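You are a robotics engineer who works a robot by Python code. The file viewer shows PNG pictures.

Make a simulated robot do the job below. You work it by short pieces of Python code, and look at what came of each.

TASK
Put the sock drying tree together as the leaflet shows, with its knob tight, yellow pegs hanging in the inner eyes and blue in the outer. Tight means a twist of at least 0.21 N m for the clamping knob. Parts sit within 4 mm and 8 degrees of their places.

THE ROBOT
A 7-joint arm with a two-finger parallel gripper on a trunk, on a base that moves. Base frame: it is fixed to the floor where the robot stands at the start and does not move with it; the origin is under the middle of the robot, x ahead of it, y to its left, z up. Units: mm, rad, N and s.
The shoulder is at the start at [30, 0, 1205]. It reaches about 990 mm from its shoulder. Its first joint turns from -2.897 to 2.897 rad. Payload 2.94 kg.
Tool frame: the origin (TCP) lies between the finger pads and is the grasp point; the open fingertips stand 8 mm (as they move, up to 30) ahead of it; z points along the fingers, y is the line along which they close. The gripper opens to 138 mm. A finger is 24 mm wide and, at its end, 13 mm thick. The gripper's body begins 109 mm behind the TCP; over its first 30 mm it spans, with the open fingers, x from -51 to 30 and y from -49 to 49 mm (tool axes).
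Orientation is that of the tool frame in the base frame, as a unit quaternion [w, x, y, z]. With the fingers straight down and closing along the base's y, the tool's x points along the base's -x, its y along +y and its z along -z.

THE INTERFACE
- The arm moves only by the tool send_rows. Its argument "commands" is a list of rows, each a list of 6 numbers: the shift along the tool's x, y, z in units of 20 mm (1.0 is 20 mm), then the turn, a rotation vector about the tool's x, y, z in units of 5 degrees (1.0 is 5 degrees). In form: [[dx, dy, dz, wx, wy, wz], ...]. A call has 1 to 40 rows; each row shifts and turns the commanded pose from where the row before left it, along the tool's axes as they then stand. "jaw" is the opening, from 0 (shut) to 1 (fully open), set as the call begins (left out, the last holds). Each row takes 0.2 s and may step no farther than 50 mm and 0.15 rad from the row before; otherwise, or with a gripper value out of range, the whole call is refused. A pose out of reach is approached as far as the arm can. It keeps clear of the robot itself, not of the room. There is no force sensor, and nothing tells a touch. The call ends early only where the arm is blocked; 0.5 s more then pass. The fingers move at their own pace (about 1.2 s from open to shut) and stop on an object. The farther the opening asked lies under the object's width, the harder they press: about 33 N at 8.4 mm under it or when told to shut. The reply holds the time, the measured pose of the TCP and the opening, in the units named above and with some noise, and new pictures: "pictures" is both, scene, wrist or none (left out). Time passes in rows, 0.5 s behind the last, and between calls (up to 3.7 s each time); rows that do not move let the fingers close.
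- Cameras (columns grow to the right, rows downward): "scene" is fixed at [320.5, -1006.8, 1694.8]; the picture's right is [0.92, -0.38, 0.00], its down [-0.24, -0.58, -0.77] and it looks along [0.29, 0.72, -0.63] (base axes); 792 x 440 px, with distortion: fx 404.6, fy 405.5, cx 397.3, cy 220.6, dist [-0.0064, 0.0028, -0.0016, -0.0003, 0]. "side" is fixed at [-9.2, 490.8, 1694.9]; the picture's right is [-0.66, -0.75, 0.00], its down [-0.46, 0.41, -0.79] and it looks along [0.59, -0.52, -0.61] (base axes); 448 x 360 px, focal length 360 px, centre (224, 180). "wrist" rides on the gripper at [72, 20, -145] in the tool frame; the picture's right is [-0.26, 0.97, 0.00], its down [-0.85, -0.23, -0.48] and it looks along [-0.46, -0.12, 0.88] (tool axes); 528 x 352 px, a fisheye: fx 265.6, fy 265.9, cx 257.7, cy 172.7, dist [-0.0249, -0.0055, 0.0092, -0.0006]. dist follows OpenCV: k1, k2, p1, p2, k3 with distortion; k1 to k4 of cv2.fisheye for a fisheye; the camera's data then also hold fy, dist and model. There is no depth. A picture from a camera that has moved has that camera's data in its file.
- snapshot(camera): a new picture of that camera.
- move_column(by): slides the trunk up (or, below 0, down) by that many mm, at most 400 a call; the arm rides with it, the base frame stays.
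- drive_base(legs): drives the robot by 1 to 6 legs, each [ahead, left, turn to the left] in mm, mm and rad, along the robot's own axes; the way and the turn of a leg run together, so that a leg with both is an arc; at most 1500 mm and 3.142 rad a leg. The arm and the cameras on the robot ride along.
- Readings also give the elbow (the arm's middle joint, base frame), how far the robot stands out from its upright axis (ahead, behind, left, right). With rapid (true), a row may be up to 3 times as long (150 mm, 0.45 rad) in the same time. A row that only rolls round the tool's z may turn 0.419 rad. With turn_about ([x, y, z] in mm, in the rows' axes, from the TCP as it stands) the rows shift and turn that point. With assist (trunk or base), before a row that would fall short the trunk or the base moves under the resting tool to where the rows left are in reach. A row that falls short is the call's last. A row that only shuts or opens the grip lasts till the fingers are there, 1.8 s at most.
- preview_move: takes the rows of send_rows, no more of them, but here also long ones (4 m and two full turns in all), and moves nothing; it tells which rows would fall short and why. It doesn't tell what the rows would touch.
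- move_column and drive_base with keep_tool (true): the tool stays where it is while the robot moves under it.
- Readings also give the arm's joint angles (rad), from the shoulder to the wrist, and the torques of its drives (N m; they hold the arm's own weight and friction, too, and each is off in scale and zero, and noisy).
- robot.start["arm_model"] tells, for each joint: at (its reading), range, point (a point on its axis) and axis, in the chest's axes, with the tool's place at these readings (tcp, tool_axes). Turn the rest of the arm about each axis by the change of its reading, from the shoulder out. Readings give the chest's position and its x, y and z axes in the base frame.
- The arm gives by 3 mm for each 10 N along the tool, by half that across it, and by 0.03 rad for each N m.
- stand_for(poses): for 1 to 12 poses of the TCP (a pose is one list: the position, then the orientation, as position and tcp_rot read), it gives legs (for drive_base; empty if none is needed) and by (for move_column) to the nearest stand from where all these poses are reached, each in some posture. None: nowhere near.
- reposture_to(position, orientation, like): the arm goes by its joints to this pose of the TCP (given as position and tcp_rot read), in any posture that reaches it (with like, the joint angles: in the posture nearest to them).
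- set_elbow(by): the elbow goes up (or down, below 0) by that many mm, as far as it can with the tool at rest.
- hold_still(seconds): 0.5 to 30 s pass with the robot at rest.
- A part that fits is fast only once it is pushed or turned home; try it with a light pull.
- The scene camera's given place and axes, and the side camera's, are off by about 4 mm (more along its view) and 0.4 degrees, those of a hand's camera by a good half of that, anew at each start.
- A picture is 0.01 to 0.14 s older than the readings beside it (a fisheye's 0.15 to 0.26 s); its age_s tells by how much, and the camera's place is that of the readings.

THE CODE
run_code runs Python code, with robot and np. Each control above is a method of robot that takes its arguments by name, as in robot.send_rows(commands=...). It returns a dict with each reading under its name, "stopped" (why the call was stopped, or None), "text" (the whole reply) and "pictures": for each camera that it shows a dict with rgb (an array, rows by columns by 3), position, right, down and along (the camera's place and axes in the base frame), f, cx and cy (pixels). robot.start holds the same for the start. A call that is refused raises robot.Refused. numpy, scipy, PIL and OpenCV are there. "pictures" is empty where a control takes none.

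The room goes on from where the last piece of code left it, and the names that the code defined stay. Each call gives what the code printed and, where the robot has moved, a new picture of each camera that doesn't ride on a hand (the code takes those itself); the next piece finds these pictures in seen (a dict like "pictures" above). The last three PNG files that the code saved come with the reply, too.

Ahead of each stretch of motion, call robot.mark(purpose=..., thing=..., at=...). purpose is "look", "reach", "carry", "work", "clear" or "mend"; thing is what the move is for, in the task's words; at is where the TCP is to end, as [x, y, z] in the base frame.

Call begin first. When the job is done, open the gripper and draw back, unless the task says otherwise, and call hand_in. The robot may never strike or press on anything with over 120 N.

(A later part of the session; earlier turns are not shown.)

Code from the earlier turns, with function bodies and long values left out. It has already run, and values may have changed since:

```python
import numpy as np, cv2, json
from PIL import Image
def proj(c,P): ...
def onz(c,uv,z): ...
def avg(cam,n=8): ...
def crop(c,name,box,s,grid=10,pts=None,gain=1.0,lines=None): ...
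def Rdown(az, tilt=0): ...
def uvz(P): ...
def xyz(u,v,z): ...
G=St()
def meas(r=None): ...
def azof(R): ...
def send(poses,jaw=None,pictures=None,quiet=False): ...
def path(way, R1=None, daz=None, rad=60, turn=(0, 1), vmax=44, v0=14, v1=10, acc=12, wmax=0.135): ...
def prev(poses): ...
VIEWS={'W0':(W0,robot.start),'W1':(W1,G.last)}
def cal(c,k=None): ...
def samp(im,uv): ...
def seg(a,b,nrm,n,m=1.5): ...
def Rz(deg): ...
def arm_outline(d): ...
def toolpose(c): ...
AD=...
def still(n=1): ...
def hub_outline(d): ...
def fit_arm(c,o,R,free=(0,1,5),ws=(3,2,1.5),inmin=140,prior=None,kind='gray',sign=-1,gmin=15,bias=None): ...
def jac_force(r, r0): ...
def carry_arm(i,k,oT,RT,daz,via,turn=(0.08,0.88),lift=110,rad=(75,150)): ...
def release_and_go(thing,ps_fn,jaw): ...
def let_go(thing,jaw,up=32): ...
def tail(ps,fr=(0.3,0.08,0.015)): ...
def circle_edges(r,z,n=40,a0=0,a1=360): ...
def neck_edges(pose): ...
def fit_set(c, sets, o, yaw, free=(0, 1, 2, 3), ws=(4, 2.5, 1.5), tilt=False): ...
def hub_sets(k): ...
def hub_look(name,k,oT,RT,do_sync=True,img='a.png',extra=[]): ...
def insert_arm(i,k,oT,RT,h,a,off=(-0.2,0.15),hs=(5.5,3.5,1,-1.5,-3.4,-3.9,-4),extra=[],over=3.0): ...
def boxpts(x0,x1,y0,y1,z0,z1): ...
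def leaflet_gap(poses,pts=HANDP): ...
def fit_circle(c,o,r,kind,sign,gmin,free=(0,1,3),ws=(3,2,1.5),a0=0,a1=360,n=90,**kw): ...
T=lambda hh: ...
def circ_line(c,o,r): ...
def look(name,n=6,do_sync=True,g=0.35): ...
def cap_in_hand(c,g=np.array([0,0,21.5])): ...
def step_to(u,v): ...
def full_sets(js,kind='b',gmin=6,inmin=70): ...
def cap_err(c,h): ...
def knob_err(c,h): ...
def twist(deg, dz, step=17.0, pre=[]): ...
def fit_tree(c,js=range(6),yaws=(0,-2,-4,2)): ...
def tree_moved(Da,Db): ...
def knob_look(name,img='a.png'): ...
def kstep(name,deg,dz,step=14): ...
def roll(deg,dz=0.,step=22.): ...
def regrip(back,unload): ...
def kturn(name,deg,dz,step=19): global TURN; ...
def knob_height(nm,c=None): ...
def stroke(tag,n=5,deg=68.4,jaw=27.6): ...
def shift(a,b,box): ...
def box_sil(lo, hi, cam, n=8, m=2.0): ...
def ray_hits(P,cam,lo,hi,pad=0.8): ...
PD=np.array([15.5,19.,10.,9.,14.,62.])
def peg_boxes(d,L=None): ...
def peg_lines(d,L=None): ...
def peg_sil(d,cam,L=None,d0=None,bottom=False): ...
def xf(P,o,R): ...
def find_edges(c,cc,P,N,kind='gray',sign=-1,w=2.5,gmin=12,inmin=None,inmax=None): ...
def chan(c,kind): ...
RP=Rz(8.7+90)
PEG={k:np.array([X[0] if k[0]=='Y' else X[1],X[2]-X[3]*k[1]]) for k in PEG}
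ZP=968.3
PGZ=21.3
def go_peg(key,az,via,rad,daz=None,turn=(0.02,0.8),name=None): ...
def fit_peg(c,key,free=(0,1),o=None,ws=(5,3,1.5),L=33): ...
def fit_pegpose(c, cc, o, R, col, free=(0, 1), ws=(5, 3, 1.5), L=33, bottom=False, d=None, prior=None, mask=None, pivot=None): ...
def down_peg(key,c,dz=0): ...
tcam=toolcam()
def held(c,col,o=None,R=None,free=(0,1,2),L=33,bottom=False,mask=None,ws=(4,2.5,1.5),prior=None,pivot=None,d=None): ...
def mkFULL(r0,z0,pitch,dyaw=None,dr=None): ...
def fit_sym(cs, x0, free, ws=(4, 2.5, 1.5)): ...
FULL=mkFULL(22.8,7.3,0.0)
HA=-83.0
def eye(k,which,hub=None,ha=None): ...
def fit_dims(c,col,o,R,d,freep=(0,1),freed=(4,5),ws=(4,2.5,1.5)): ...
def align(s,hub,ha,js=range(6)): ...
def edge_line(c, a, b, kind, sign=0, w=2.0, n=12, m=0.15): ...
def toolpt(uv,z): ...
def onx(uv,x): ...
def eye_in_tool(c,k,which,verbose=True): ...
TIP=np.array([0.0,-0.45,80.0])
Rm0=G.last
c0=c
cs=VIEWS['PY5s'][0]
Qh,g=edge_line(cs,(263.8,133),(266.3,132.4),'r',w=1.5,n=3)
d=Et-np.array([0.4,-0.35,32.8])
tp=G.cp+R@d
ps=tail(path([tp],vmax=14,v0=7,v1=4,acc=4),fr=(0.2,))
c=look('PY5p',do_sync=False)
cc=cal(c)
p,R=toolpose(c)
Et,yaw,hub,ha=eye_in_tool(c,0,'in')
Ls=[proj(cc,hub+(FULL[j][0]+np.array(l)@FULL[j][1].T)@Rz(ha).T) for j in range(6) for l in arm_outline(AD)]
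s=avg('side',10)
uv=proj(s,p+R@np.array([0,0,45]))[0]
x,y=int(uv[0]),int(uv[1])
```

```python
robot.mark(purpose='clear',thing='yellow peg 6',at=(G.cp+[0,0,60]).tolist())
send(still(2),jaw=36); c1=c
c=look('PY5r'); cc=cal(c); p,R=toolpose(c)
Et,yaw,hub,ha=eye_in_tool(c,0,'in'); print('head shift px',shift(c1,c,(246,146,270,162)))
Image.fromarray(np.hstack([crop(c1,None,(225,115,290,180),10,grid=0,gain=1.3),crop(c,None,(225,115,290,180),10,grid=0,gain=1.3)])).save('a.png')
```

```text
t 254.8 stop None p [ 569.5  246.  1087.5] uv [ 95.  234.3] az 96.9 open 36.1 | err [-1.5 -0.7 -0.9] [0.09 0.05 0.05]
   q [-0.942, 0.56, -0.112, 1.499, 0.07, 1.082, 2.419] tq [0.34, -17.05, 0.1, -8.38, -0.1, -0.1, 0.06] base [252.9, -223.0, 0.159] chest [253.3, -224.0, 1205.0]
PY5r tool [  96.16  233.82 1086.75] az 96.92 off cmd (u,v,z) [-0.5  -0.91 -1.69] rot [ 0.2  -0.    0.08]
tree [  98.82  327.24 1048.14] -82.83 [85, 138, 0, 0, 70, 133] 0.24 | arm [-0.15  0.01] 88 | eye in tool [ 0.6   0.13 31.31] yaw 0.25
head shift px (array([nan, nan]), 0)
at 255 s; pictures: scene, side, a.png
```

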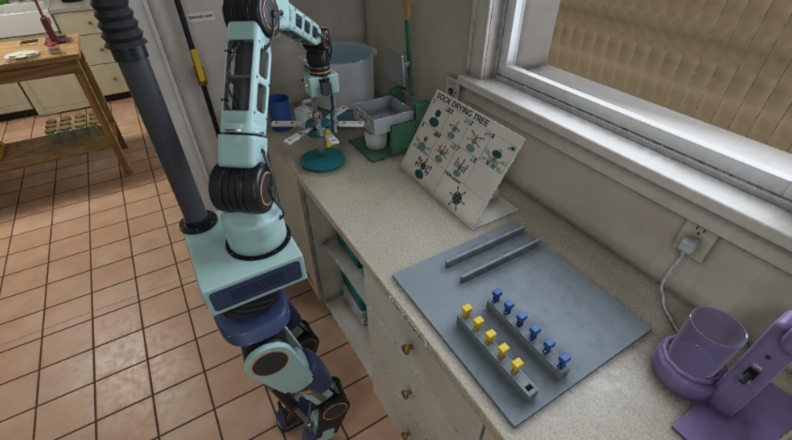

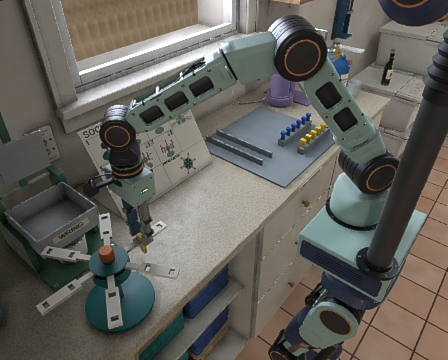

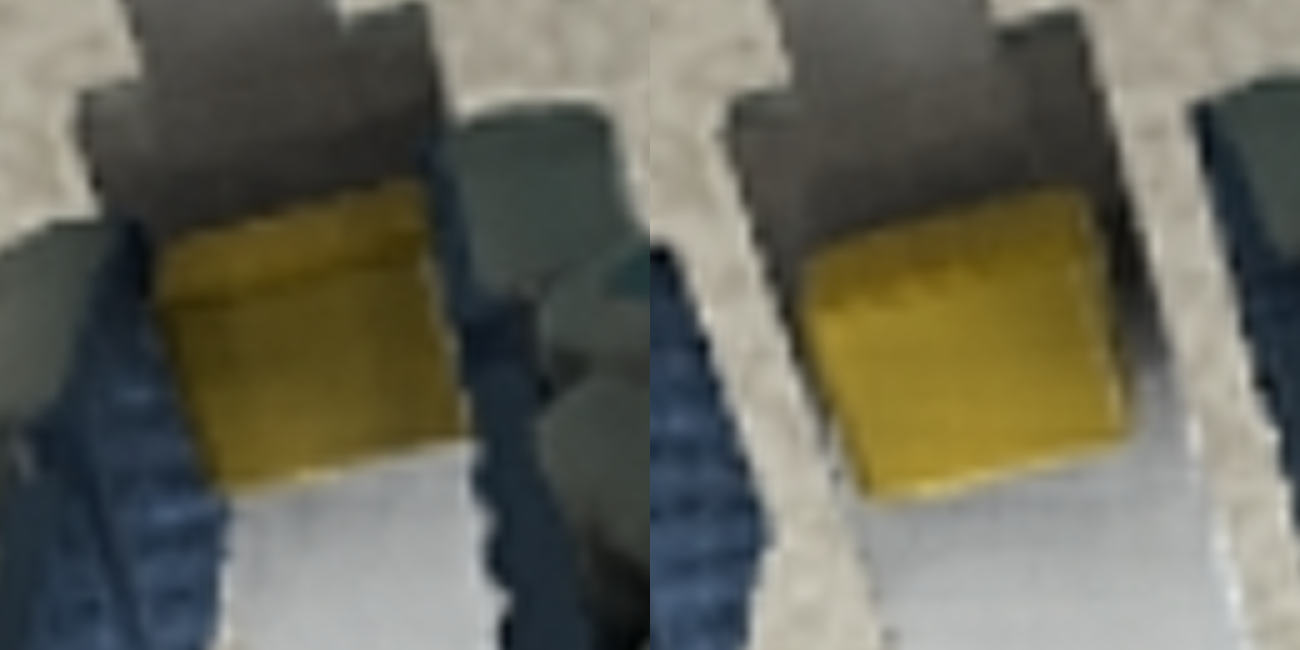

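```python
def fetch(key,az=98.7,via=None,rad=None,daz=None,turn=(0.08,0.8),up=62):
    via=[G.cp+[0,0,up]]+(via or []); rad=[38]+(rad or [])
    o=xyz(*PEG[key],ZP); tp=o+[0,0,PGZ]; tR=Rdown(az); name='%s peg %d'%({'Y':'yellow','B':'blue'}[key[0]],key[1]+1)
    ps=tail(path(via+[tp+[0,0,85],tp+[0,0,28]],tR,daz=daz,rad=list(rad)+[52],turn=turn,v0=10))
    print(len(ps),'leaflet gap',leaflet_gap(ps)); 
    return ps,name,tp
def run_fetch(key,ps,name,tp):
    robot.mark(purpose='clear',thing=G.thing,at=ps[1][0].tolist()) if False else None
    robot.mark(purpose='reach',thing=name,at=tp.tolist()); G.thing=name
    send(ps,jaw=36); c=look('P%s%dh'%key); cc=cal(c); o=xyz(*PEG[key],ZP)
    r=fit_pegpose(c,cc,o,RP,key[0],ws=(6,3,1.5),mask=lambda P,N,ID:ID==0); print('peg',uvz(r[0]).round(2),r[3],round(r[4],2))
    uv=proj(cc,r[0])[0]; x,y=int(uv[0]),int(uv[1])
    crop(c,'a.png',(x-90,y-60,x+90,y+60),5,grid=0,lines=[proj(cc,r[0]+np.array(l)@RP.T) for l in peg_lines(PD,33)])
    return c
ps,name,tp=fetch(('Y',4)); prev(ps); print([uvz(p).round(0).tolist() for p,R in ps[:6]])
c=run_fetch(('Y',4),ps,name,tp)
```

```text
29 leaflet gap 254.0
preview: every row is in reach
[[96.0, 234.0, 1102.0], [96.0, 231.0, 1129.0], [96.0, 199.0, 1146.0], [96.0, 156.0, 1143.0], [95.0, 113.0, 1139.0], [95.0, 70.0, 1136.0]]
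t 260.7 stop None p [ 705.9 -681.1 1021.1] uv [  89.6 -702.7] az 98.6 open 36.1 | err [-0.   1.4  3.5] [-0.07 -0.09 -0.1 ]
   q [0.695, 0.923, -0.552, 1.162, 0.469, 1.176, 0.333] tq [0.16, -19.7, -2.51, -7.28, -0.03, -0.15, 0.02] base [252.9, -223.0, 0.159] chest [253.3, -224.1, 1204.6]
PY4h tool [  88.63 -702.53 1022.24] az 98.59 off cmd (u,v,z) [-0.81  1.58  4.64] rot [-0.05 -0.18 -0.11]
peg [  89.22 -702.42  968.3 ] 36 0.25
at 261 s; pictures: scene, side, a.png
```

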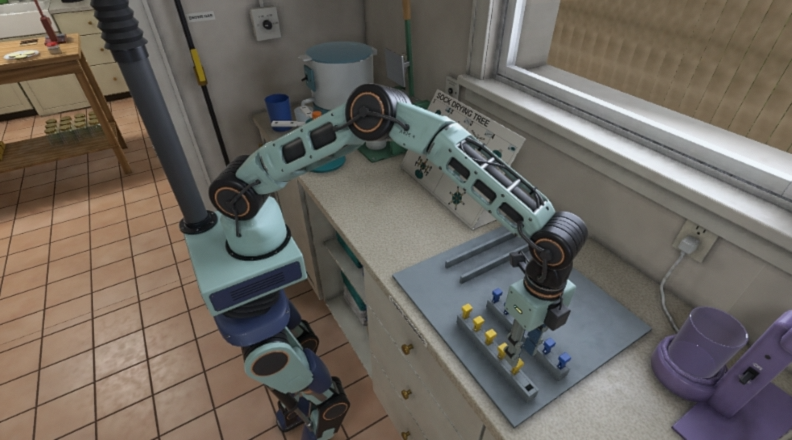

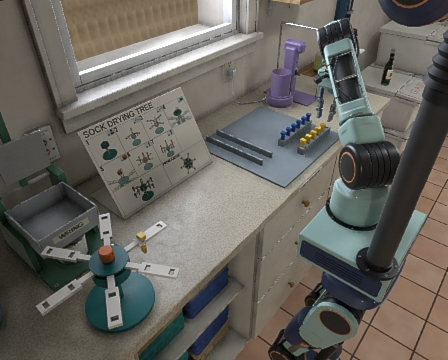

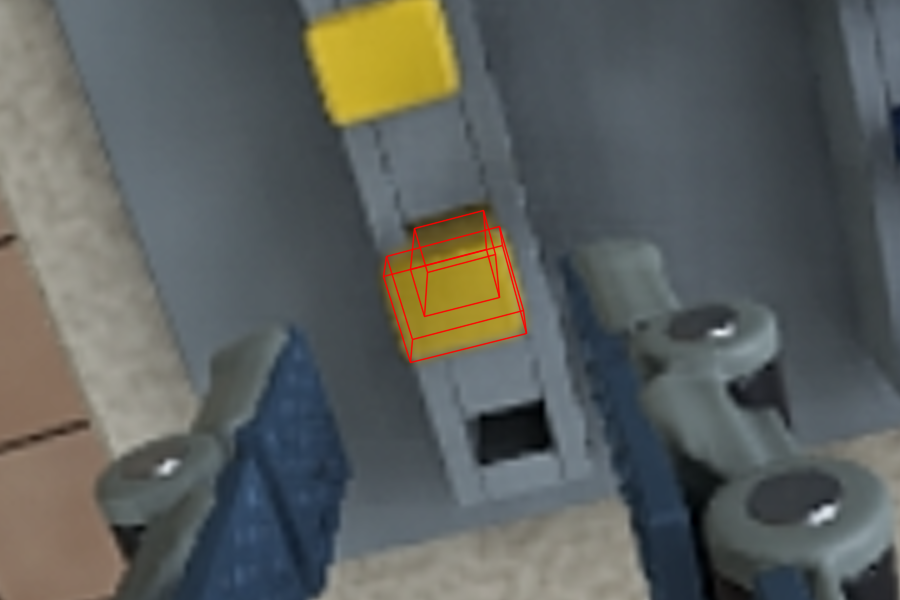

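```python
def grasp(key,c):
    G.cp[2]=0.5*(G.cp[2]+meas(G.last)[0][2])
    tp=down_peg(key,c,dz=0.3)
    c=look('P%s%dd'%key,do_sync=False); cc=cal(c); p,R=toolpose(c); zs=np.array([p[2],meas(G.last)[0][2],G.cp[2]])-ZP
    z0=zs.mean(); R0=R.T@RP
    r=fit_pegpose(c,tcam,np.array([0,0,z0]),R0,key[0],mask=lambda P,N,ID:ID==0); print('head in tool',r[0].round(2),r[3],round(r[4],2),'z',zs.round(1))
    assert r[3]>=20 and abs(r[0][0])<3 and abs(r[0][1])<3 and abs(z0-21.5)<4
    d=r[0]-[0.2,-0.4,21.5]; d=np.where(np.abs(d)>[1.0,0.7,1.2],d*0.6,0); pn=G.cp+G.cR@d; print('trim',d.round(2))
    send([(pn,G.cR)]*3,jaw=0)
    c=look('P%s%dg'%key,do_sync=False); p,R=toolpose(c); zs2=np.array([p[2],meas(G.last)[0][2]])-ZP
    G.z0=np.mean(np.r_[zs2,zs-d[2]]); print('z0 %.2f'%G.z0,zs2.round(1)); assert 18.5<G.last['opening']<21.5
    crop(c,'a.png',(200,100,320,190),6,grid=0,gain=1.3); return c
c=grasp(('Y',4),c)
```

```text
peg [  89.22 -702.42  968.3 ] 36 0.25
t 262.0 stop None p [ 707.  -682.2  990.3] uv [  90.6 -704. ] az 98.4 open 36.1 | err [ 1.5 -1.4  0.4] [-0.07 -0.09 -0.26]
   q [0.7, 0.963, -0.536, 1.18, 0.483, 1.119, 0.326] tq [0.6, -20.4, -2.74, -7.68, -0.09, -0.08, 0.08] base [252.9, -223.0, 0.159] chest [253.4, -224.1, 1204.6]
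PY4d tool [  89.6  -702.65  990.19] az 98.55 off cmd (u,v,z) [ 0.29 -0.22  0.29] rot [-0.08 -0.12 -0.15]
head in tool [-0.02 -0.19 21.83] 37 0.31 z [21.9 22.  21.6]
trim [0. 0. 0.]
t 263.2 stop None p [ 707.  -682.2  990.3] uv [  90.6 -704. ] az 98.4 open 20.0 | err [ 1.5 -1.4  0.4] [-0.07 -0.09 -0.26]
   q [0.7, 0.963, -0.536, 1.18, 0.483, 1.119, 0.326] tq [0.37, -20.59, -2.71, -7.19, -0.07, -0.06, 0.0] base [252.9, -223.0, 0.159] chest [253.3, -224.1, 1204.6]
PY4g tool [  89.51 -702.64  990.2 ] az 98.54 off cmd (u,v,z) [ 0.19 -0.22  0.3 ] rot [-0.09 -0.12 -0.16]
z0 21.88 [21.9 22. ]
at 263 s; pictures: scene, side, a.png
```

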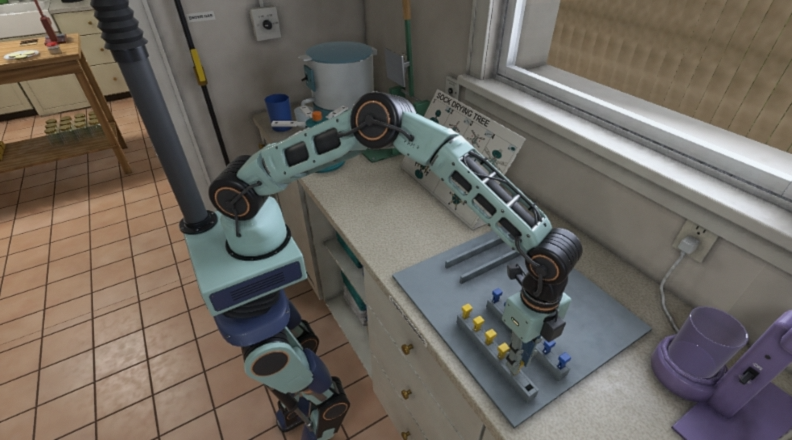

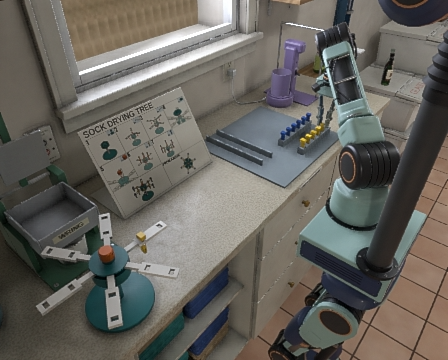

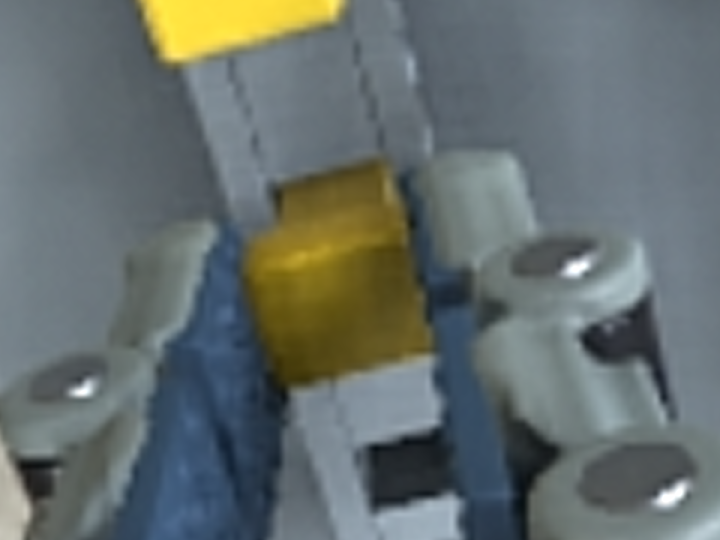

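```python
def plan_carry(k,which,az,via=None,rad=None,daz=None,top=30,turn=(0.14,0.88),lift=150,h=94):
    e=eye(k,which); hov=e+[0,0,h]; az=az+((HA+60*k-az+90)%180-90); tR=Rdown(az)
    ps=tail(path([G.cp+[0,0,lift]]+(via or [])+[hov+[0,0,top],hov],tR,daz=daz,rad=[68]+(rad or [])+[28],turn=turn,v0=6,acc=8))
    print(len(ps),'leaflet gap',leaflet_gap(ps),'az',az); prev(ps); return ps,e
def rgbgrad_line(c,A,B,w=2.0,n=10,m=0.12,kind=None,sign=0):
    # A,B: tool-frame ends of a model edge; returns refined picture points
    a,b=proj(tcam,np.array([A,B],float)); t=(b-a)/np.linalg.norm(b-a); nn=np.array([t[1],-t[0]])
    P=a+np.linspace(m,1-m,n)[:,None]*(b-a); s=np.arange(-w-1.75,w+1.76,0.125); X=P[:,None,:]+s[None,:,None]*nn
    g=np.sqrt(sum(np.gradient(samp(chan(c,k),X),s,axis=1)**2 for k in (kind or 'rgb'))); Q=[];Gs=[]
    for i in range(n):
        j=np.argmax(np.where(np.abs(s)<=w,g[i],-1e9)); mm=np.abs(s-s[j])<=1.25; ww=np.clip(g[i]-0.4*g[i,j],0,None)*mm
        Q.append(P[i]+nn*(ww*s).sum()/max(ww.sum(),1e-9)); Gs.append(g[i,j])
    return np.array(Q),np.array(Gs)
PL=58.5; PT=8.0; PW=13.8; HL=15.35
def held_tip(c,z0,xt=None,yt=-0.45,w=2.2,kind=None):
    zt=z0+PL; out={}
    Qb,gb=rgbgrad_line(c,(-HL/2,-9,z0),(-HL/2,9,z0),w=w,kind=kind); xb=toolpt(Qb,z0)[:,0]; xh=np.median(xb)+HL/2
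    xt=xh if xt is None else xt
    Qt,gt=rgbgrad_line(c,(xt+PT/2,yt-PW/2,zt),(xt+PT/2,yt+PW/2,zt),w=w,kind=kind); xe=toolpt(Qt,zt)[:,0]; xt=np.median(xe)-PT/2
    xm=0.3*xh+0.7*xt+PT/2
    Ql,gl=rgbgrad_line(c,(xm,yt-PW/2,z0+30),(xt+PT/2,yt-PW/2,zt-1),w=1.6,kind=kind); yl=onx(Ql,xm)[:,1]
    Qr,gr=rgbgrad_line(c,(xm,yt+PW/2,z0+30),(xt+PT/2,yt+PW/2,zt-3),w=1.3,kind=kind); yr=onx(Qr,xm)[:,1]
    print('head x %.2f (%.2f) tip x %.2f (%.2f) left %.2f (%.2f) right %.2f (%.2f)'%(xh,xb.std(),xt,xe.std(),np.median(yl),yl.std(),np.median(yr),yr.std()),'g',[int(np.median(g)) for g in (gb,gt,gl,gr)])
    return np.array([xt,np.median(yl)+PW/2,zt]),xh,np.vstack([Qb,Qt,Ql,Qr])
def tree_lines(c,hub,ha): 
    cc=cal(c); return [proj(cc,hub+(FULL[j][0]+np.array(l)@FULL[j][1].T)@Rz(ha).T) for j in range(6) for l in arm_outline(AD)]
def run_carry(ps,e,k,which,tag):
    robot.mark(purpose='carry',thing=G.thing,at=(e+[0,0,32]).tolist())
    send(ps); c=look(tag+'s'); G.r0=G.last; assert 18.5<G.last['opening']<21.5
    G.Et,G.yaw,hub,ha=eye_in_tool(c,k,which); G.tip,G.xh,Q=held_tip(c,G.z0); print('to go',(G.Et-G.tip).round(2))
    Ls=tree_lines(c,hub,ha); crop(c,'a.png',(0,0,528,352),2,grid=0,lines=Ls)
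    Image.fromarray(np.hstack([crop(c,None,(230,95,285,172),10,grid=0,gain=1.3,lines=Ls,pts=Q),crop(c,None,(230,95,285,172),10,grid=0,gain=1.3)])).save('b.png')
    return c
print(held_tip(VIEWS['PY5s'][0],22.5)[0])
ps,e=plan_carry(5,'in',217)
c=run_carry(ps,e,5,'in','PY4')
```

```text
head x 0.01 (0.17) tip x -0.49 (0.22) left -7.52 (0.20) right 6.41 (0.13) g [101, 45, 51, 92]
[-0.48560192 -0.62117763 81.        ]
33 leaflet gap 309.4 az 217.0
preview: every row is in reach
t 270.6 stop None p [ 485.1  281.5 1149. ] uv [ 17.  282.2] az -143.0 open 20.0 | err [ 0.4 -1.2 -1.8] [ 0.25 -0.04 -0.02]
   q [-1.258, 0.504, -0.321, 1.433, 0.164, 1.229, 0.428] tq [0.27, -16.65, -0.89, -8.44, -0.14, -0.14, 0.07] base [252.9, -223.0, 0.159] chest [253.3, -224.1, 1205.1]
PY4s tool [  16.53  282.77 1148.48] az -143.00 off cmd (u,v,z) [-0.21 -0.71 -2.32] rot [0.07 0.04 0.  ]
tree [  98.92  327.45 1048.47] -82.96 [81, 43, 139, 126, 130, 102] 0.20 | arm [-0.17  0.02] 103 | eye in tool [-1.03  0.07 92.71] yaw 0.04
head x -0.02 (0.18) tip x 0.26 (0.68) left -8.23 (0.24) right 6.66 (0.29) g [64, 47, 92, 48]
to go [-1.28  1.4  12.33]
at 271 s; pictures: scene, side, a.png, b.png
```

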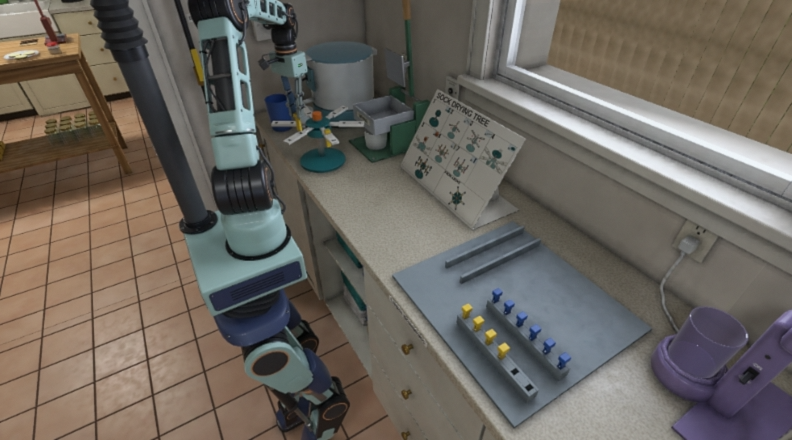

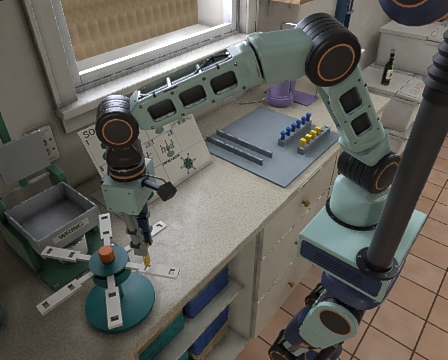

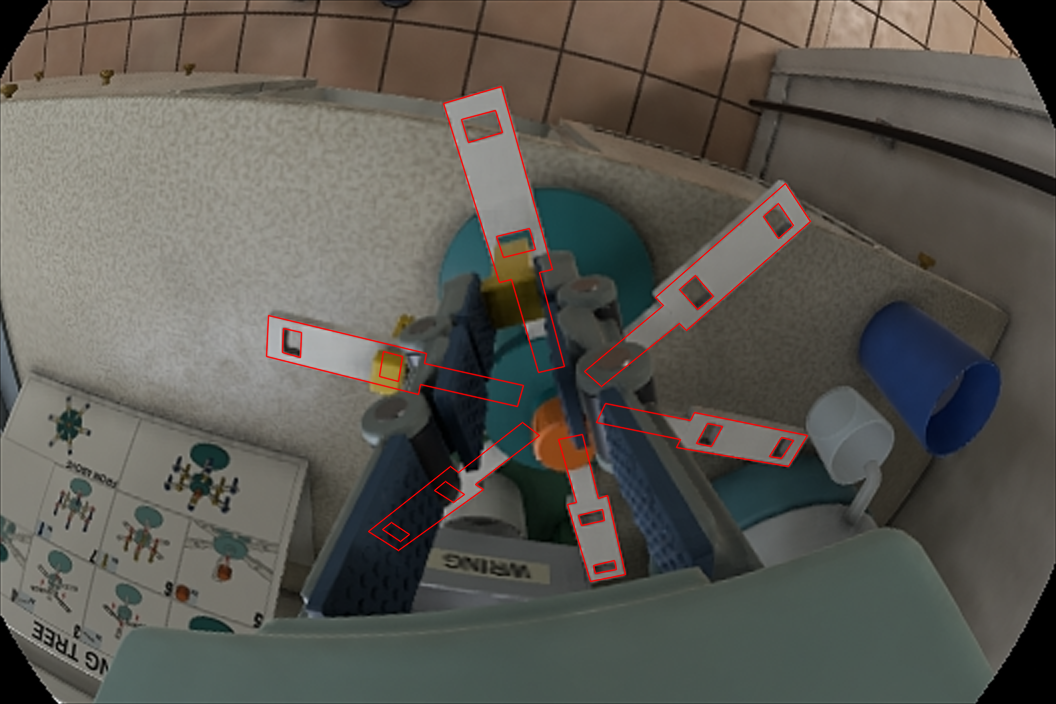

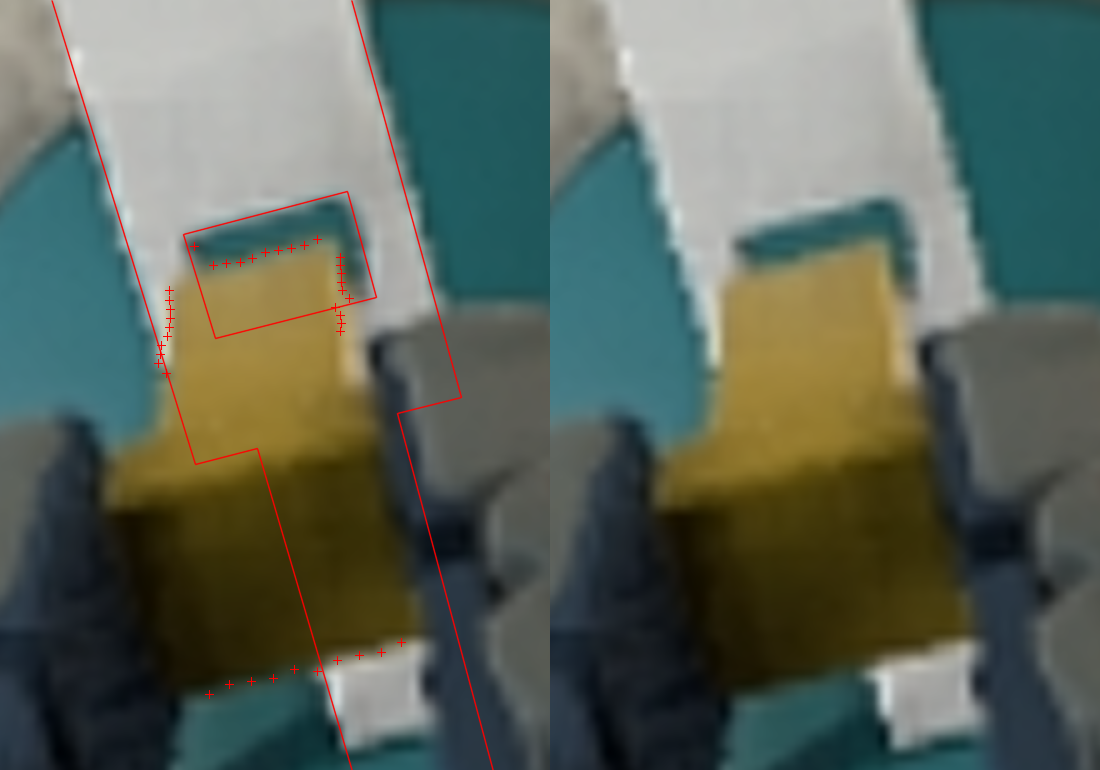

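```python
def arm_resid(c,k,hub,ha):
    cc=cal(c); o=hub+Rz(ha)@FULL[k][0]; Rk=Rz(ha+60*k); wn,wp,x1,x2,e1,e2,el,ew=AD; out=[]
    S={'end':seg((x2,-wp/2,0),(x2,wp/2,0),(1,0,0),10,2.5),'side+':seg((x1,wp/2,0),(x2,wp/2,0),(0,1,0),30,3),'side-':seg((x1,-wp/2,0),(x2,-wp/2,0),(0,-1,0),30,3)}
    for nm,e in (('in',e1),('out',e2)):
        for s in (1,-1):
            S['%s x%+d'%(nm,s)]=seg((e+s*el/2,-ew/2,0),(e+s*el/2,ew/2,0),(-s,0,0),7,2.5); S['%s y%+d'%(nm,s)]=seg((e-el/2,s*ew/2,0),(e+el/2,s*ew/2,0),(0,-s,0),4,2.5)
    for nm,(P,N) in S.items():
        ok,uv,nn=find_edges(c,cc,o+P@Rk.T,N@Rk.T,kind='b',w=2,gmin=5,inmin=50)
        if ok.sum()<2: continue
        Q=(np.atleast_2d(onz(cc,uv[ok],o[2]))-o)@Rk; ax=int(np.argmax(np.abs(N[0]))); out.append('%s %.2f(%d)'%(nm,np.median((Q-P[ok])[:,ax]),ok.sum()))
    print(' | '.join(out))
hub,ha,_,_=fit_tree(c,yaws=(0,)); arm_resid(c,5,hub,ha); arm_resid(c,4,hub,ha)
Ls=tree_lines(c,hub,ha); crop(c,'a.png',(210,35,290,135),10,grid=0,gain=1.2,lines=Ls)
```

```text
end -0.08(10) | side+ 0.17(27) | side- -0.21(28) | in x+1 -0.21(7) | in y-1 -0.06(4) | out x+1 -0.30(7) | out y+1 0.13(4) | out x-1 -0.50(7) | out y-1 0.06(4)
end 0.16(10) | side+ 0.04(28) | side- 0.03(30) | in x+1 -0.26(7) | in y+1 -0.05(4) | in x-1 -0.07(7) | in y-1 -0.12(4) | out x+1 -0.07(6) | out y+1 -0.02(4) | out x-1 0.08(7) | out y-1 -0.11(4)
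at 271 s; pictures: a.png
```

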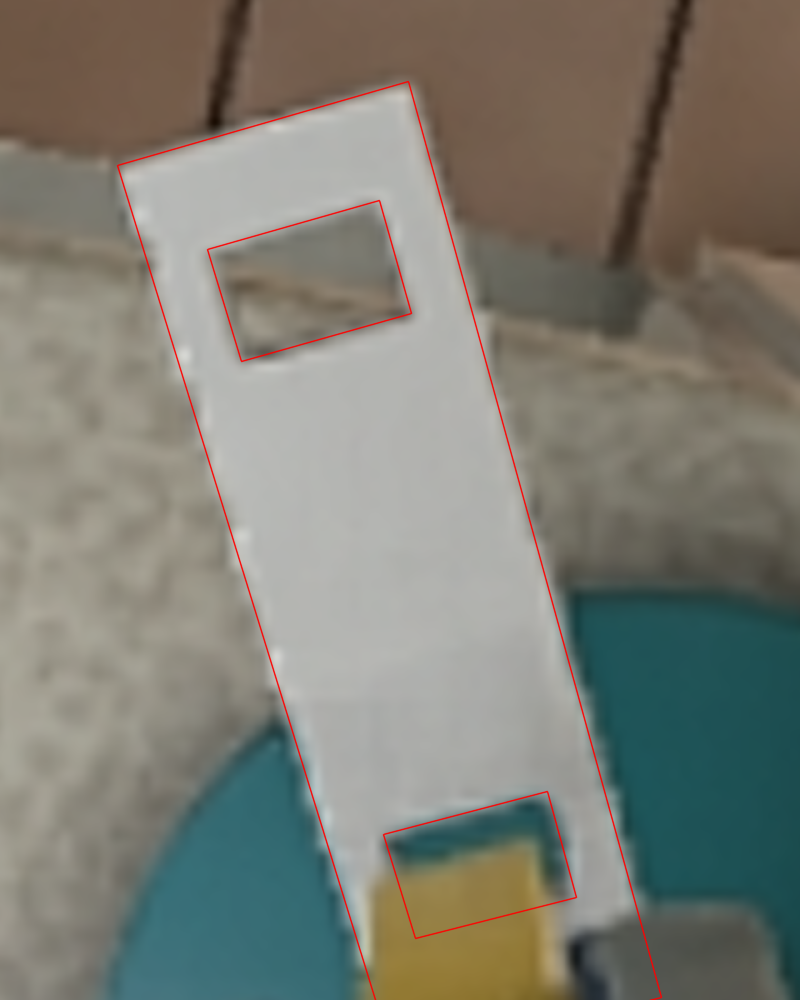

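```python
def pics(c,hub,ha,box=(230,95,285,150),cam='side',dz=70):
    p,R=toolpose(c); Ls=tree_lines(c,hub,ha)
    s=avg(cam,6); uv=proj(s,p+R@np.array([0,0,dz]))[0]; x,y=int(uv[0]),int(uv[1])
    Image.fromarray(np.hstack([crop(c,None,box,9,grid=0,gain=1.3,lines=Ls),crop(c,None,box,9,grid=0,gain=1.3),crop(s,None,(x-16,y-18,x+17,y+15),15,grid=0,gain=1.2)])).save('a.png')
def to_mouth(k,which,tag):
    d=G.Et-G.tip; R=G.cR; tp=G.cp+R@(d-[0,0,3.0])
    ps=tail(path([G.cp+R@np.r_[d[:2],(d[2]-3)*0.6],tp],Rz(G.yaw*0.7)@G.cR,rad=[3],vmax=8,v0=6,v1=4,acc=3),fr=(0.2,)); send(ps,quiet=True)
    c=look(tag+'m',do_sync=False); G.r0=G.last; G.c0=c; G.Et,G.yaw,hub,ha=eye_in_tool(c,k,which); print('to go',(G.Et-G.tip).round(2)); pics(c,hub,ha); return c
def enter(k,which,tag,depth=4.5):
    d=G.Et-G.tip; R=G.cR; assert abs(d[0])<2 and abs(d[1])<2 and abs(G.yaw)<1.5
    l=np.where(np.abs(d[:2])>[0.35,0.25],d[:2]*0.65,0); h=d[2]
    ps=[(G.cp+R@np.r_[l*0.9,h*0.5],R),(G.cp+R@np.r_[l,h+1.2],R),(G.cp+R@np.r_[l,h+depth-0.5],R),(G.cp+R@np.r_[l,h+depth],R)]; send(ps,quiet=True)
    c=look(tag+'n',do_sync=False); F=jac_force(G.last,G.r0); G.Et,G.yaw,hub,ha=eye_in_tool(c,k,which); sh=shift(G.c0,c,(240,138,274,166))
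    print('F',F,'to go',(G.Et-G.tip).round(2),'head shift',sh); pics(c,hub,ha); return c
G.tip=np.array([0.0,-0.6,G.z0+PL])
c=to_mouth(5,'in','PY4')
```

```text
PY4m tool [  16.7   283.52 1139.4 ] az -143.03 off cmd (u,v,z) [-0.41 -0.33  0.26] rot [ 0.05  0.09 -0.06]
tree [  99.    326.38 1046.44] -82.97 [83, 43, 134, 120, 132, 104] 0.19 | arm [-0.19  0.04] 103 | eye in tool [-0.17 -1.54 85.66] yaw 0.06
to go [-0.17 -0.94  5.28]
at 271 s; pictures: scene, side, a.png
```

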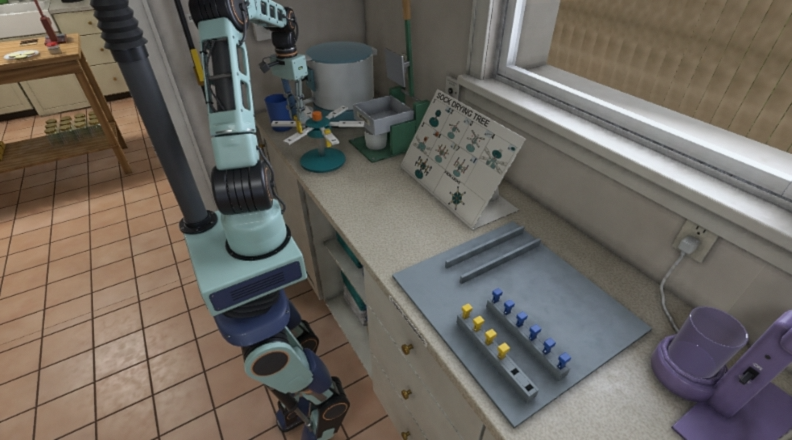

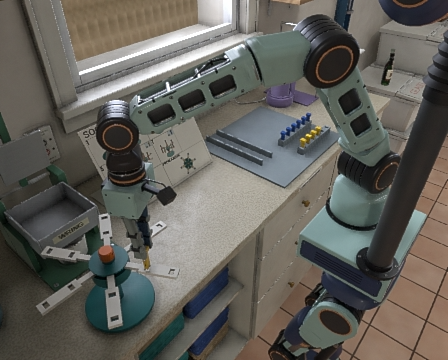

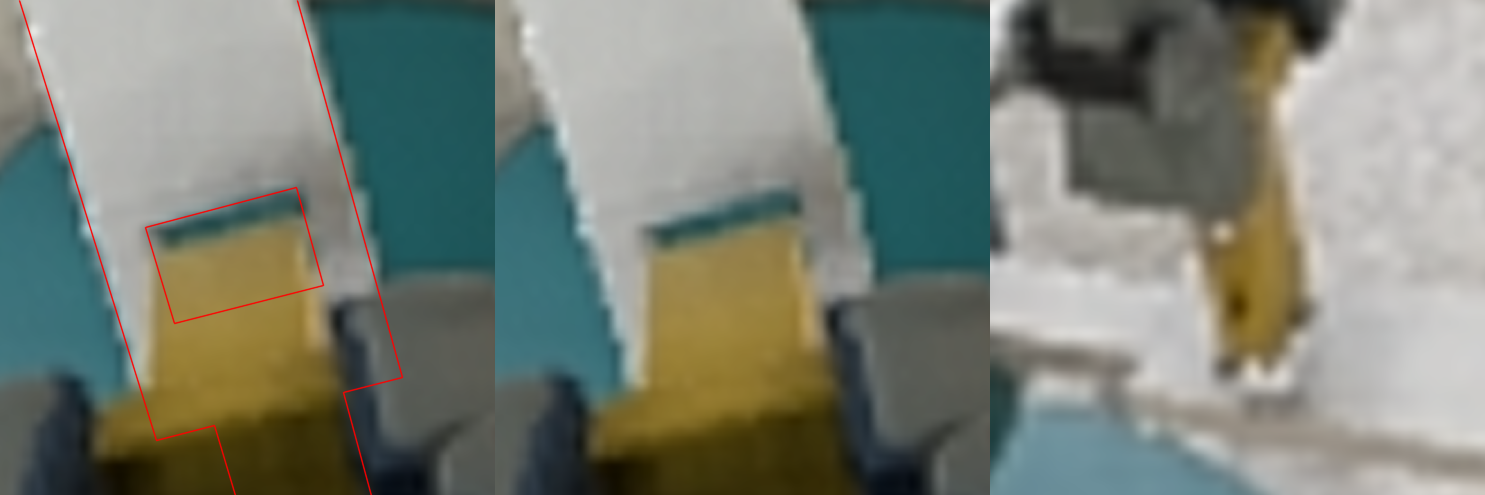

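```python
G.Et[2]-=1.0
c=enter(5,'in','PY4')
```

```text
PY4n tool [  16.77  283.71 1129.96] az -142.94 off cmd (u,v,z) [-0.63  0.39 -0.41] rot [0.28 0.06 0.03]
tree [  98.6   327.37 1047.82] -82.97 [76, 51, 109, 120, 131, 103] 0.19 | arm [-0.16  0.12] 102 | eye in tool [ 0.12 -0.9  74.83] yaw -0.02
F [ 1.3  1.8 -0.7] to go [ 0.12 -0.3  -5.54] head shift (array([-0.12,  0.  ], dtype=float32), 0.995)
at 272 s; pictures: scene, side, a.png
```

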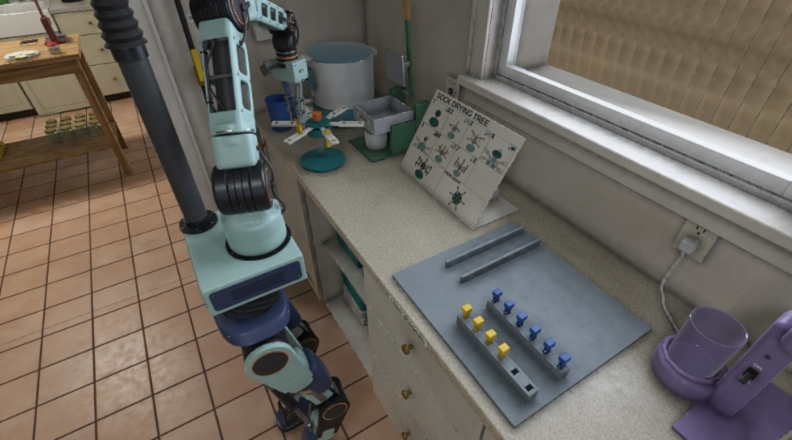

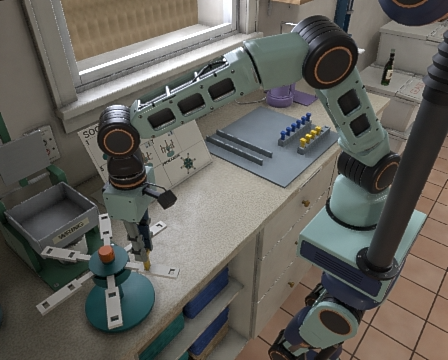

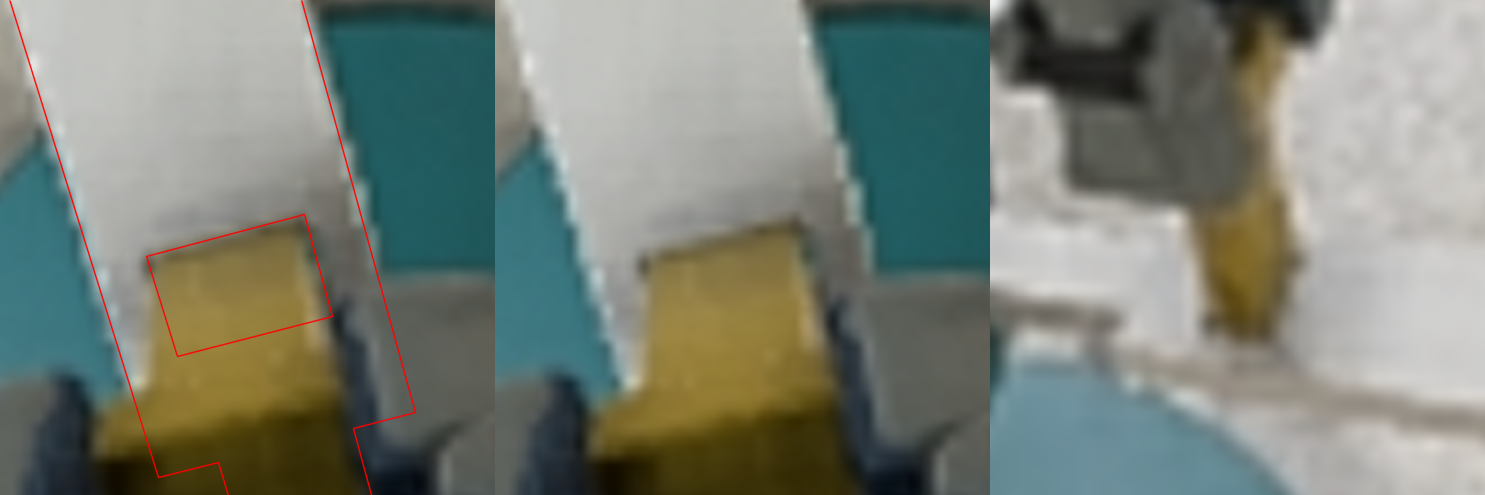

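```python
def seat(k,which,tag,gap=1.3):
    d=G.Et-np.array([0.5*(G.xh+G.tip[0])*0+G.xh,-0.5,G.z0+10+gap]); d[:2]*=0.7; tp=G.cp+G.cR@d; print(d.round(2)); assert 35<d[2]<48
    ps=tail(path([tp],vmax=14,v0=7,v1=4,acc=4),fr=(0.2,)); send(ps,quiet=True)
    c=look(tag+'p',do_sync=False); F=jac_force(G.last,G.r0); G.Et,G.yaw,hub,ha=eye_in_tool(c,k,which); p,R=toolpose(c)
    print('F',F,'gap %.2f'%(G.Et[2]-G.z0-10),'by height %.2f'%(0.5*(p[2]+meas(G.last)[0][2])-G.z0-10-1055.8),'head shift',shift(G.c0,c,(246,146,270,162))); pics(c,hub,ha,box=(230,115,285,170),dz=50); G.c1=c; return c
def release(k,which,tag):
    robot.mark(purpose='clear',thing=G.thing,at=(G.cp+[0,0,60]).tolist())
    send(still(2),jaw=36,quiet=True); c=look(tag+'r'); Et,yaw,hub,ha=eye_in_tool(c,k,which); print('opening',G.last['opening'])
    Image.fromarray(np.hstack([crop(G.c1,None,(225,115,290,180),8,grid=0,gain=1.3),crop(c,None,(225,115,290,180),8,grid=0,gain=1.3)])).save('b.png'); return c
c=seat(5,'in','PY4')
```

```text
[ 0.1  -0.28 41.66]
PY4p tool [  17.82  283.24 1089.34] az -142.93 off cmd (u,v,z) [0.38 0.2  0.63] rot [-0.2   0.13  0.05]
tree [  99.37  327.44 1048.45] -82.81 [80, 72, 31, 115, 140, 104] 0.33 | arm [-0.17  0.05] 103 | eye in tool [-0.2  -0.07 33.59] yaw 0.11
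F [ 1.1  1.9 -1. ] gap 1.71 by height 1.94 head shift (array([ 0.11, -0.19], dtype=float32), 0.969)
at 274 s; pictures: scene, side, a.png
```

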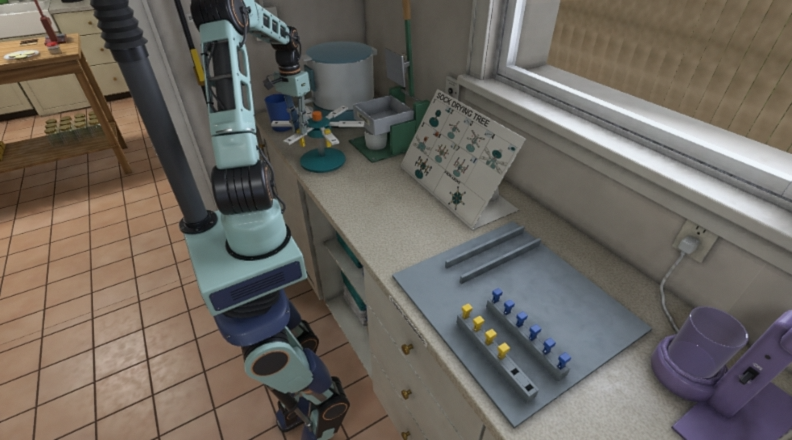

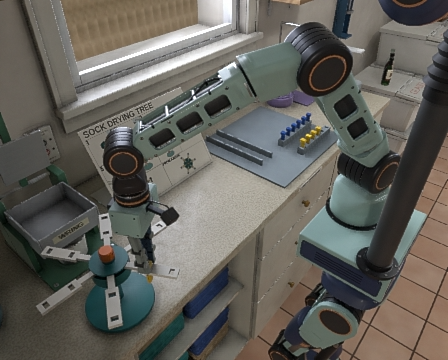

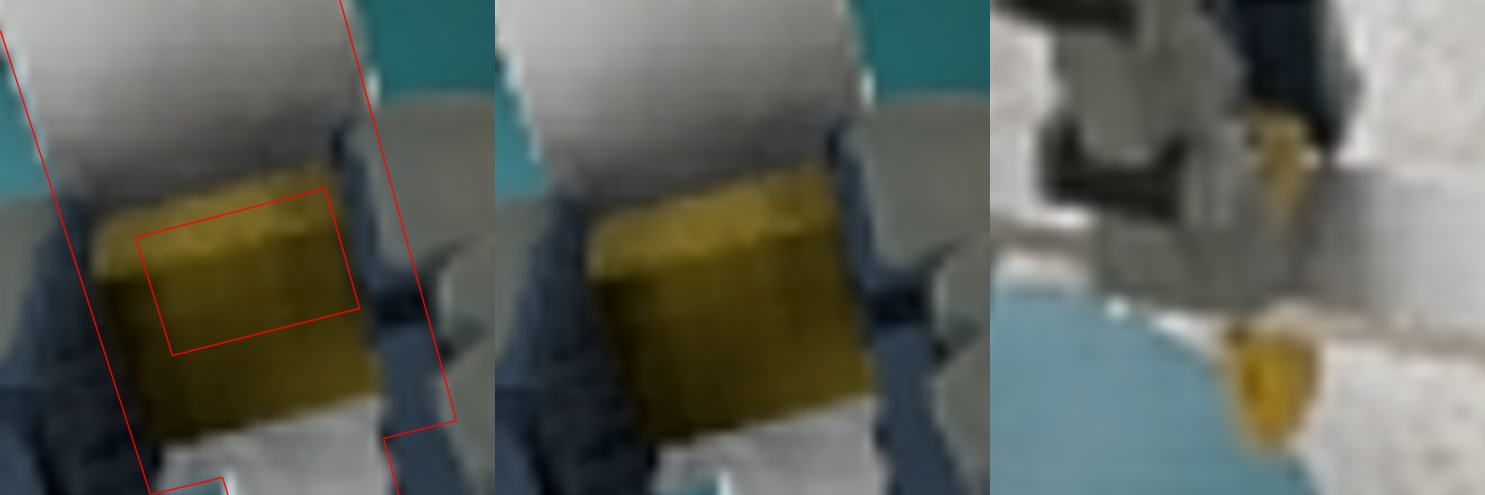

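```python
c=release(5,'in','PY4')
ps,name,tp=fetch(('Y',3)); prev(ps)
c=run_fetch(('Y',3),ps,name,tp)
```

```text
PY4r tool [  16.36  281.94 1089.33] az -142.87 off cmd (u,v,z) [-1.08 -1.1   0.62] rot [-0.31  0.18  0.11]
tree [  98.36  327.06 1048.98] -82.91 [88, 95, 30, 87, 122, 106] 0.21 | arm [-0.08  0.23] 101 | eye in tool [-1.    0.54 33.05] yaw -0.04
opening 35.9
30 leaflet gap 278.4
preview: every row is in reach
t 281.1 stop None p [ 701.  -642.5 1016.9] uv [  90.6 -663.8] az 98.6 open 35.9 | err [ 1.2  0.3 -0.7] [-0.15 -0.17 -0.1 ]
   q [0.48, 0.923, -0.813, 1.339, 0.682, 1.164, 0.215] tq [0.26, -18.69, -4.17, -6.4, -0.1, -0.14, 0.05] base [252.9, -223.0, 0.159] chest [253.3, -224.1, 1204.8]
PY3h tool [  91.4  -662.69 1019.24] az 98.71 off cmd (u,v,z) [1.97 1.27 1.64] rot [ 0.03 -0.12  0.01]
peg [  89.73 -662.64  968.3 ] 37 0.13
at 281 s; pictures: scene, side, b.png, a.png
```

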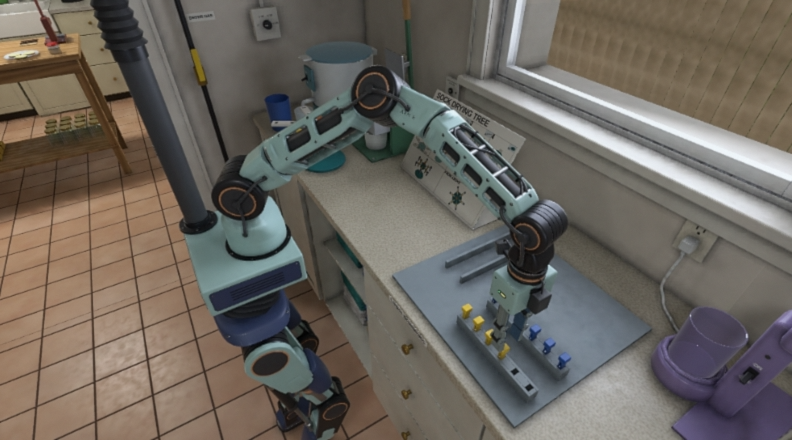

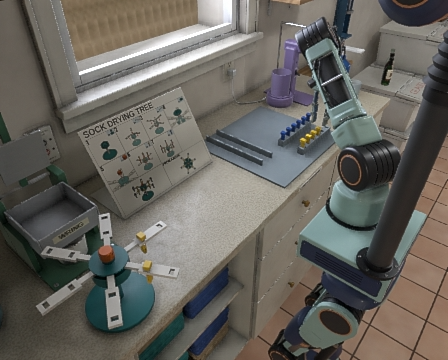

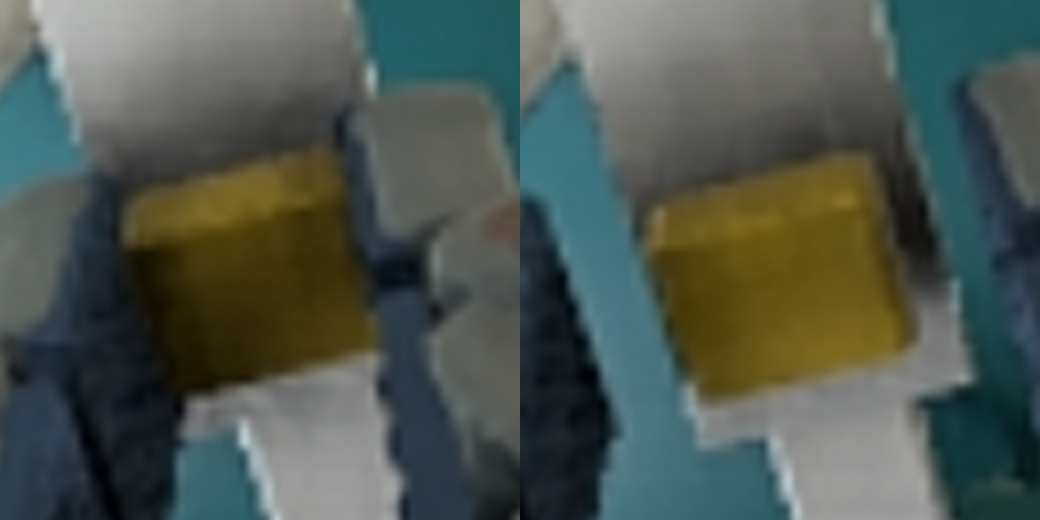

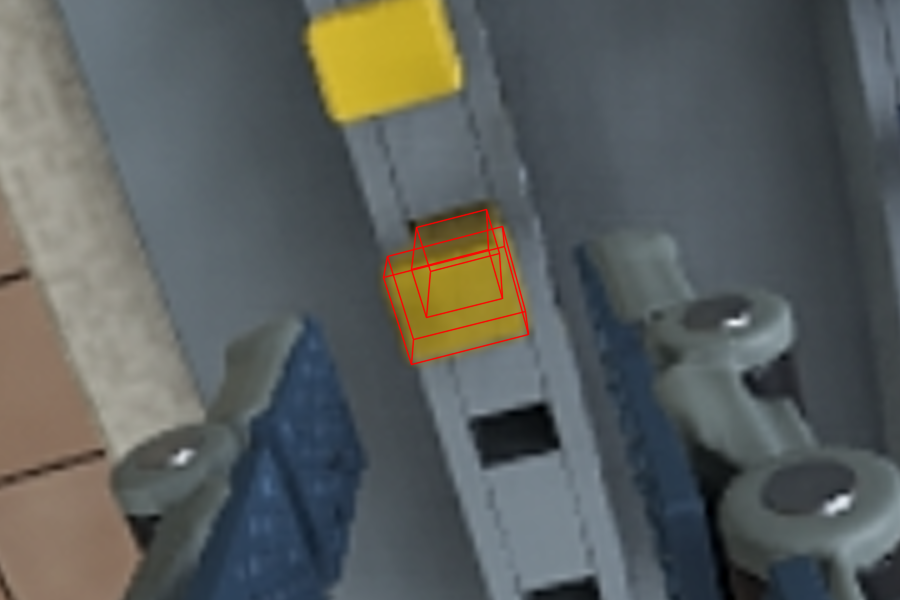

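```python
print({k:v for k,v in G.last.items() if 'elbow' in k})
c=grasp(('Y',3),c)
ps,e=plan_carry(1,'in',157)
c=run_carry(ps,e,1,'in','PY3'); print({k:v for k,v in G.last.items() if 'elbow' in k})
```

```text
{'elbow': [564.1, -340.2, 1404.4]}
peg [  89.73 -662.64  968.3 ] 37 0.13
t 282.4 stop None p [ 699.9 -643.1  990.1] uv [  89.5 -664.3] az 98.6 open 35.9 | err [-0.1 -1.7  0.2] [ 0.01 -0.16 -0.1 ]
   q [0.492, 0.956, -0.785, 1.358, 0.702, 1.112, 0.199] tq [0.56, -18.65, -4.08, -6.89, -0.06, -0.07, -0.02] base [252.9, -223.0, 0.159] chest [253.3, -224.1, 1204.8]
PY3d tool [  89.89 -662.14  990.18] az 98.77 off cmd (u,v,z) [0.06 0.5  0.28] rot [ 0.   -0.14  0.07]
head in tool [-0.12 -0.23 21.76] 37 0.23 z [21.9 21.8 21.6]
trim [0. 0. 0.]
t 283.6 stop None p [ 700.  -643.2  990.1] uv [  89.5 -664.4] az 98.6 open 19.8 | err [-0.  -1.8  0.2] [ 0.01 -0.16 -0.1 ]
   q [0.492, 0.958, -0.785, 1.356, 0.702, 1.112, 0.199] tq [0.32, -19.18, -4.36, -6.43, -0.12, -0.04, 0.03] base [252.9, -223.0, 0.159] chest [253.3, -224.1, 1204.8]
PY3g tool [  89.99 -662.26  990.18] az 98.77 off cmd (u,v,z) [0.16 0.38 0.28] rot [ 0.   -0.15  0.07]
z0 21.79 [21.9 21.8]
32 leaflet gap 232.3 az 157.0
preview: every row is in reach
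t 290.1 stop None p [ 643.4  301.6 1151.8] uv [176.5 278.1] az 157.0 open 19.8 | err [-0.9 -0.7  1. ] [-0.22  0.05  0.04]
   q [-1.042, 0.845, -0.524, 0.895, 0.382, 1.484, 1.197] tq [0.81, -20.23, -1.93, -8.0, -0.08, -0.12, -0.01] base [252.9, -223.0, 0.159] chest [253.3, -224.1, 1205.3]
PY3s tool [ 175.94  278.66 1150.87] az 156.85 off cmd (u,v,z) [-1.57 -0.05  0.07] rot [-0.12  0.03 -0.15]
tree [  98.35  326.74 1047.94] -82.95 [114, 86, 138, 0, 0, 91] 0.25 | arm [-0.09 -0.3 ] 88 | eye in tool [-1.45  0.12 95.63] yaw 0.20
head x 1.02 (0.23) tip x 0.46 (0.96) left -7.73 (0.22) right 7.35 (0.41) g [59, 41, 96, 35]
to go [-1.91  0.95 15.34]
{'elbow': [405.9, 38.9, 1425.4]}
at 290 s; pictures: scene, side, a.png, b.png
```

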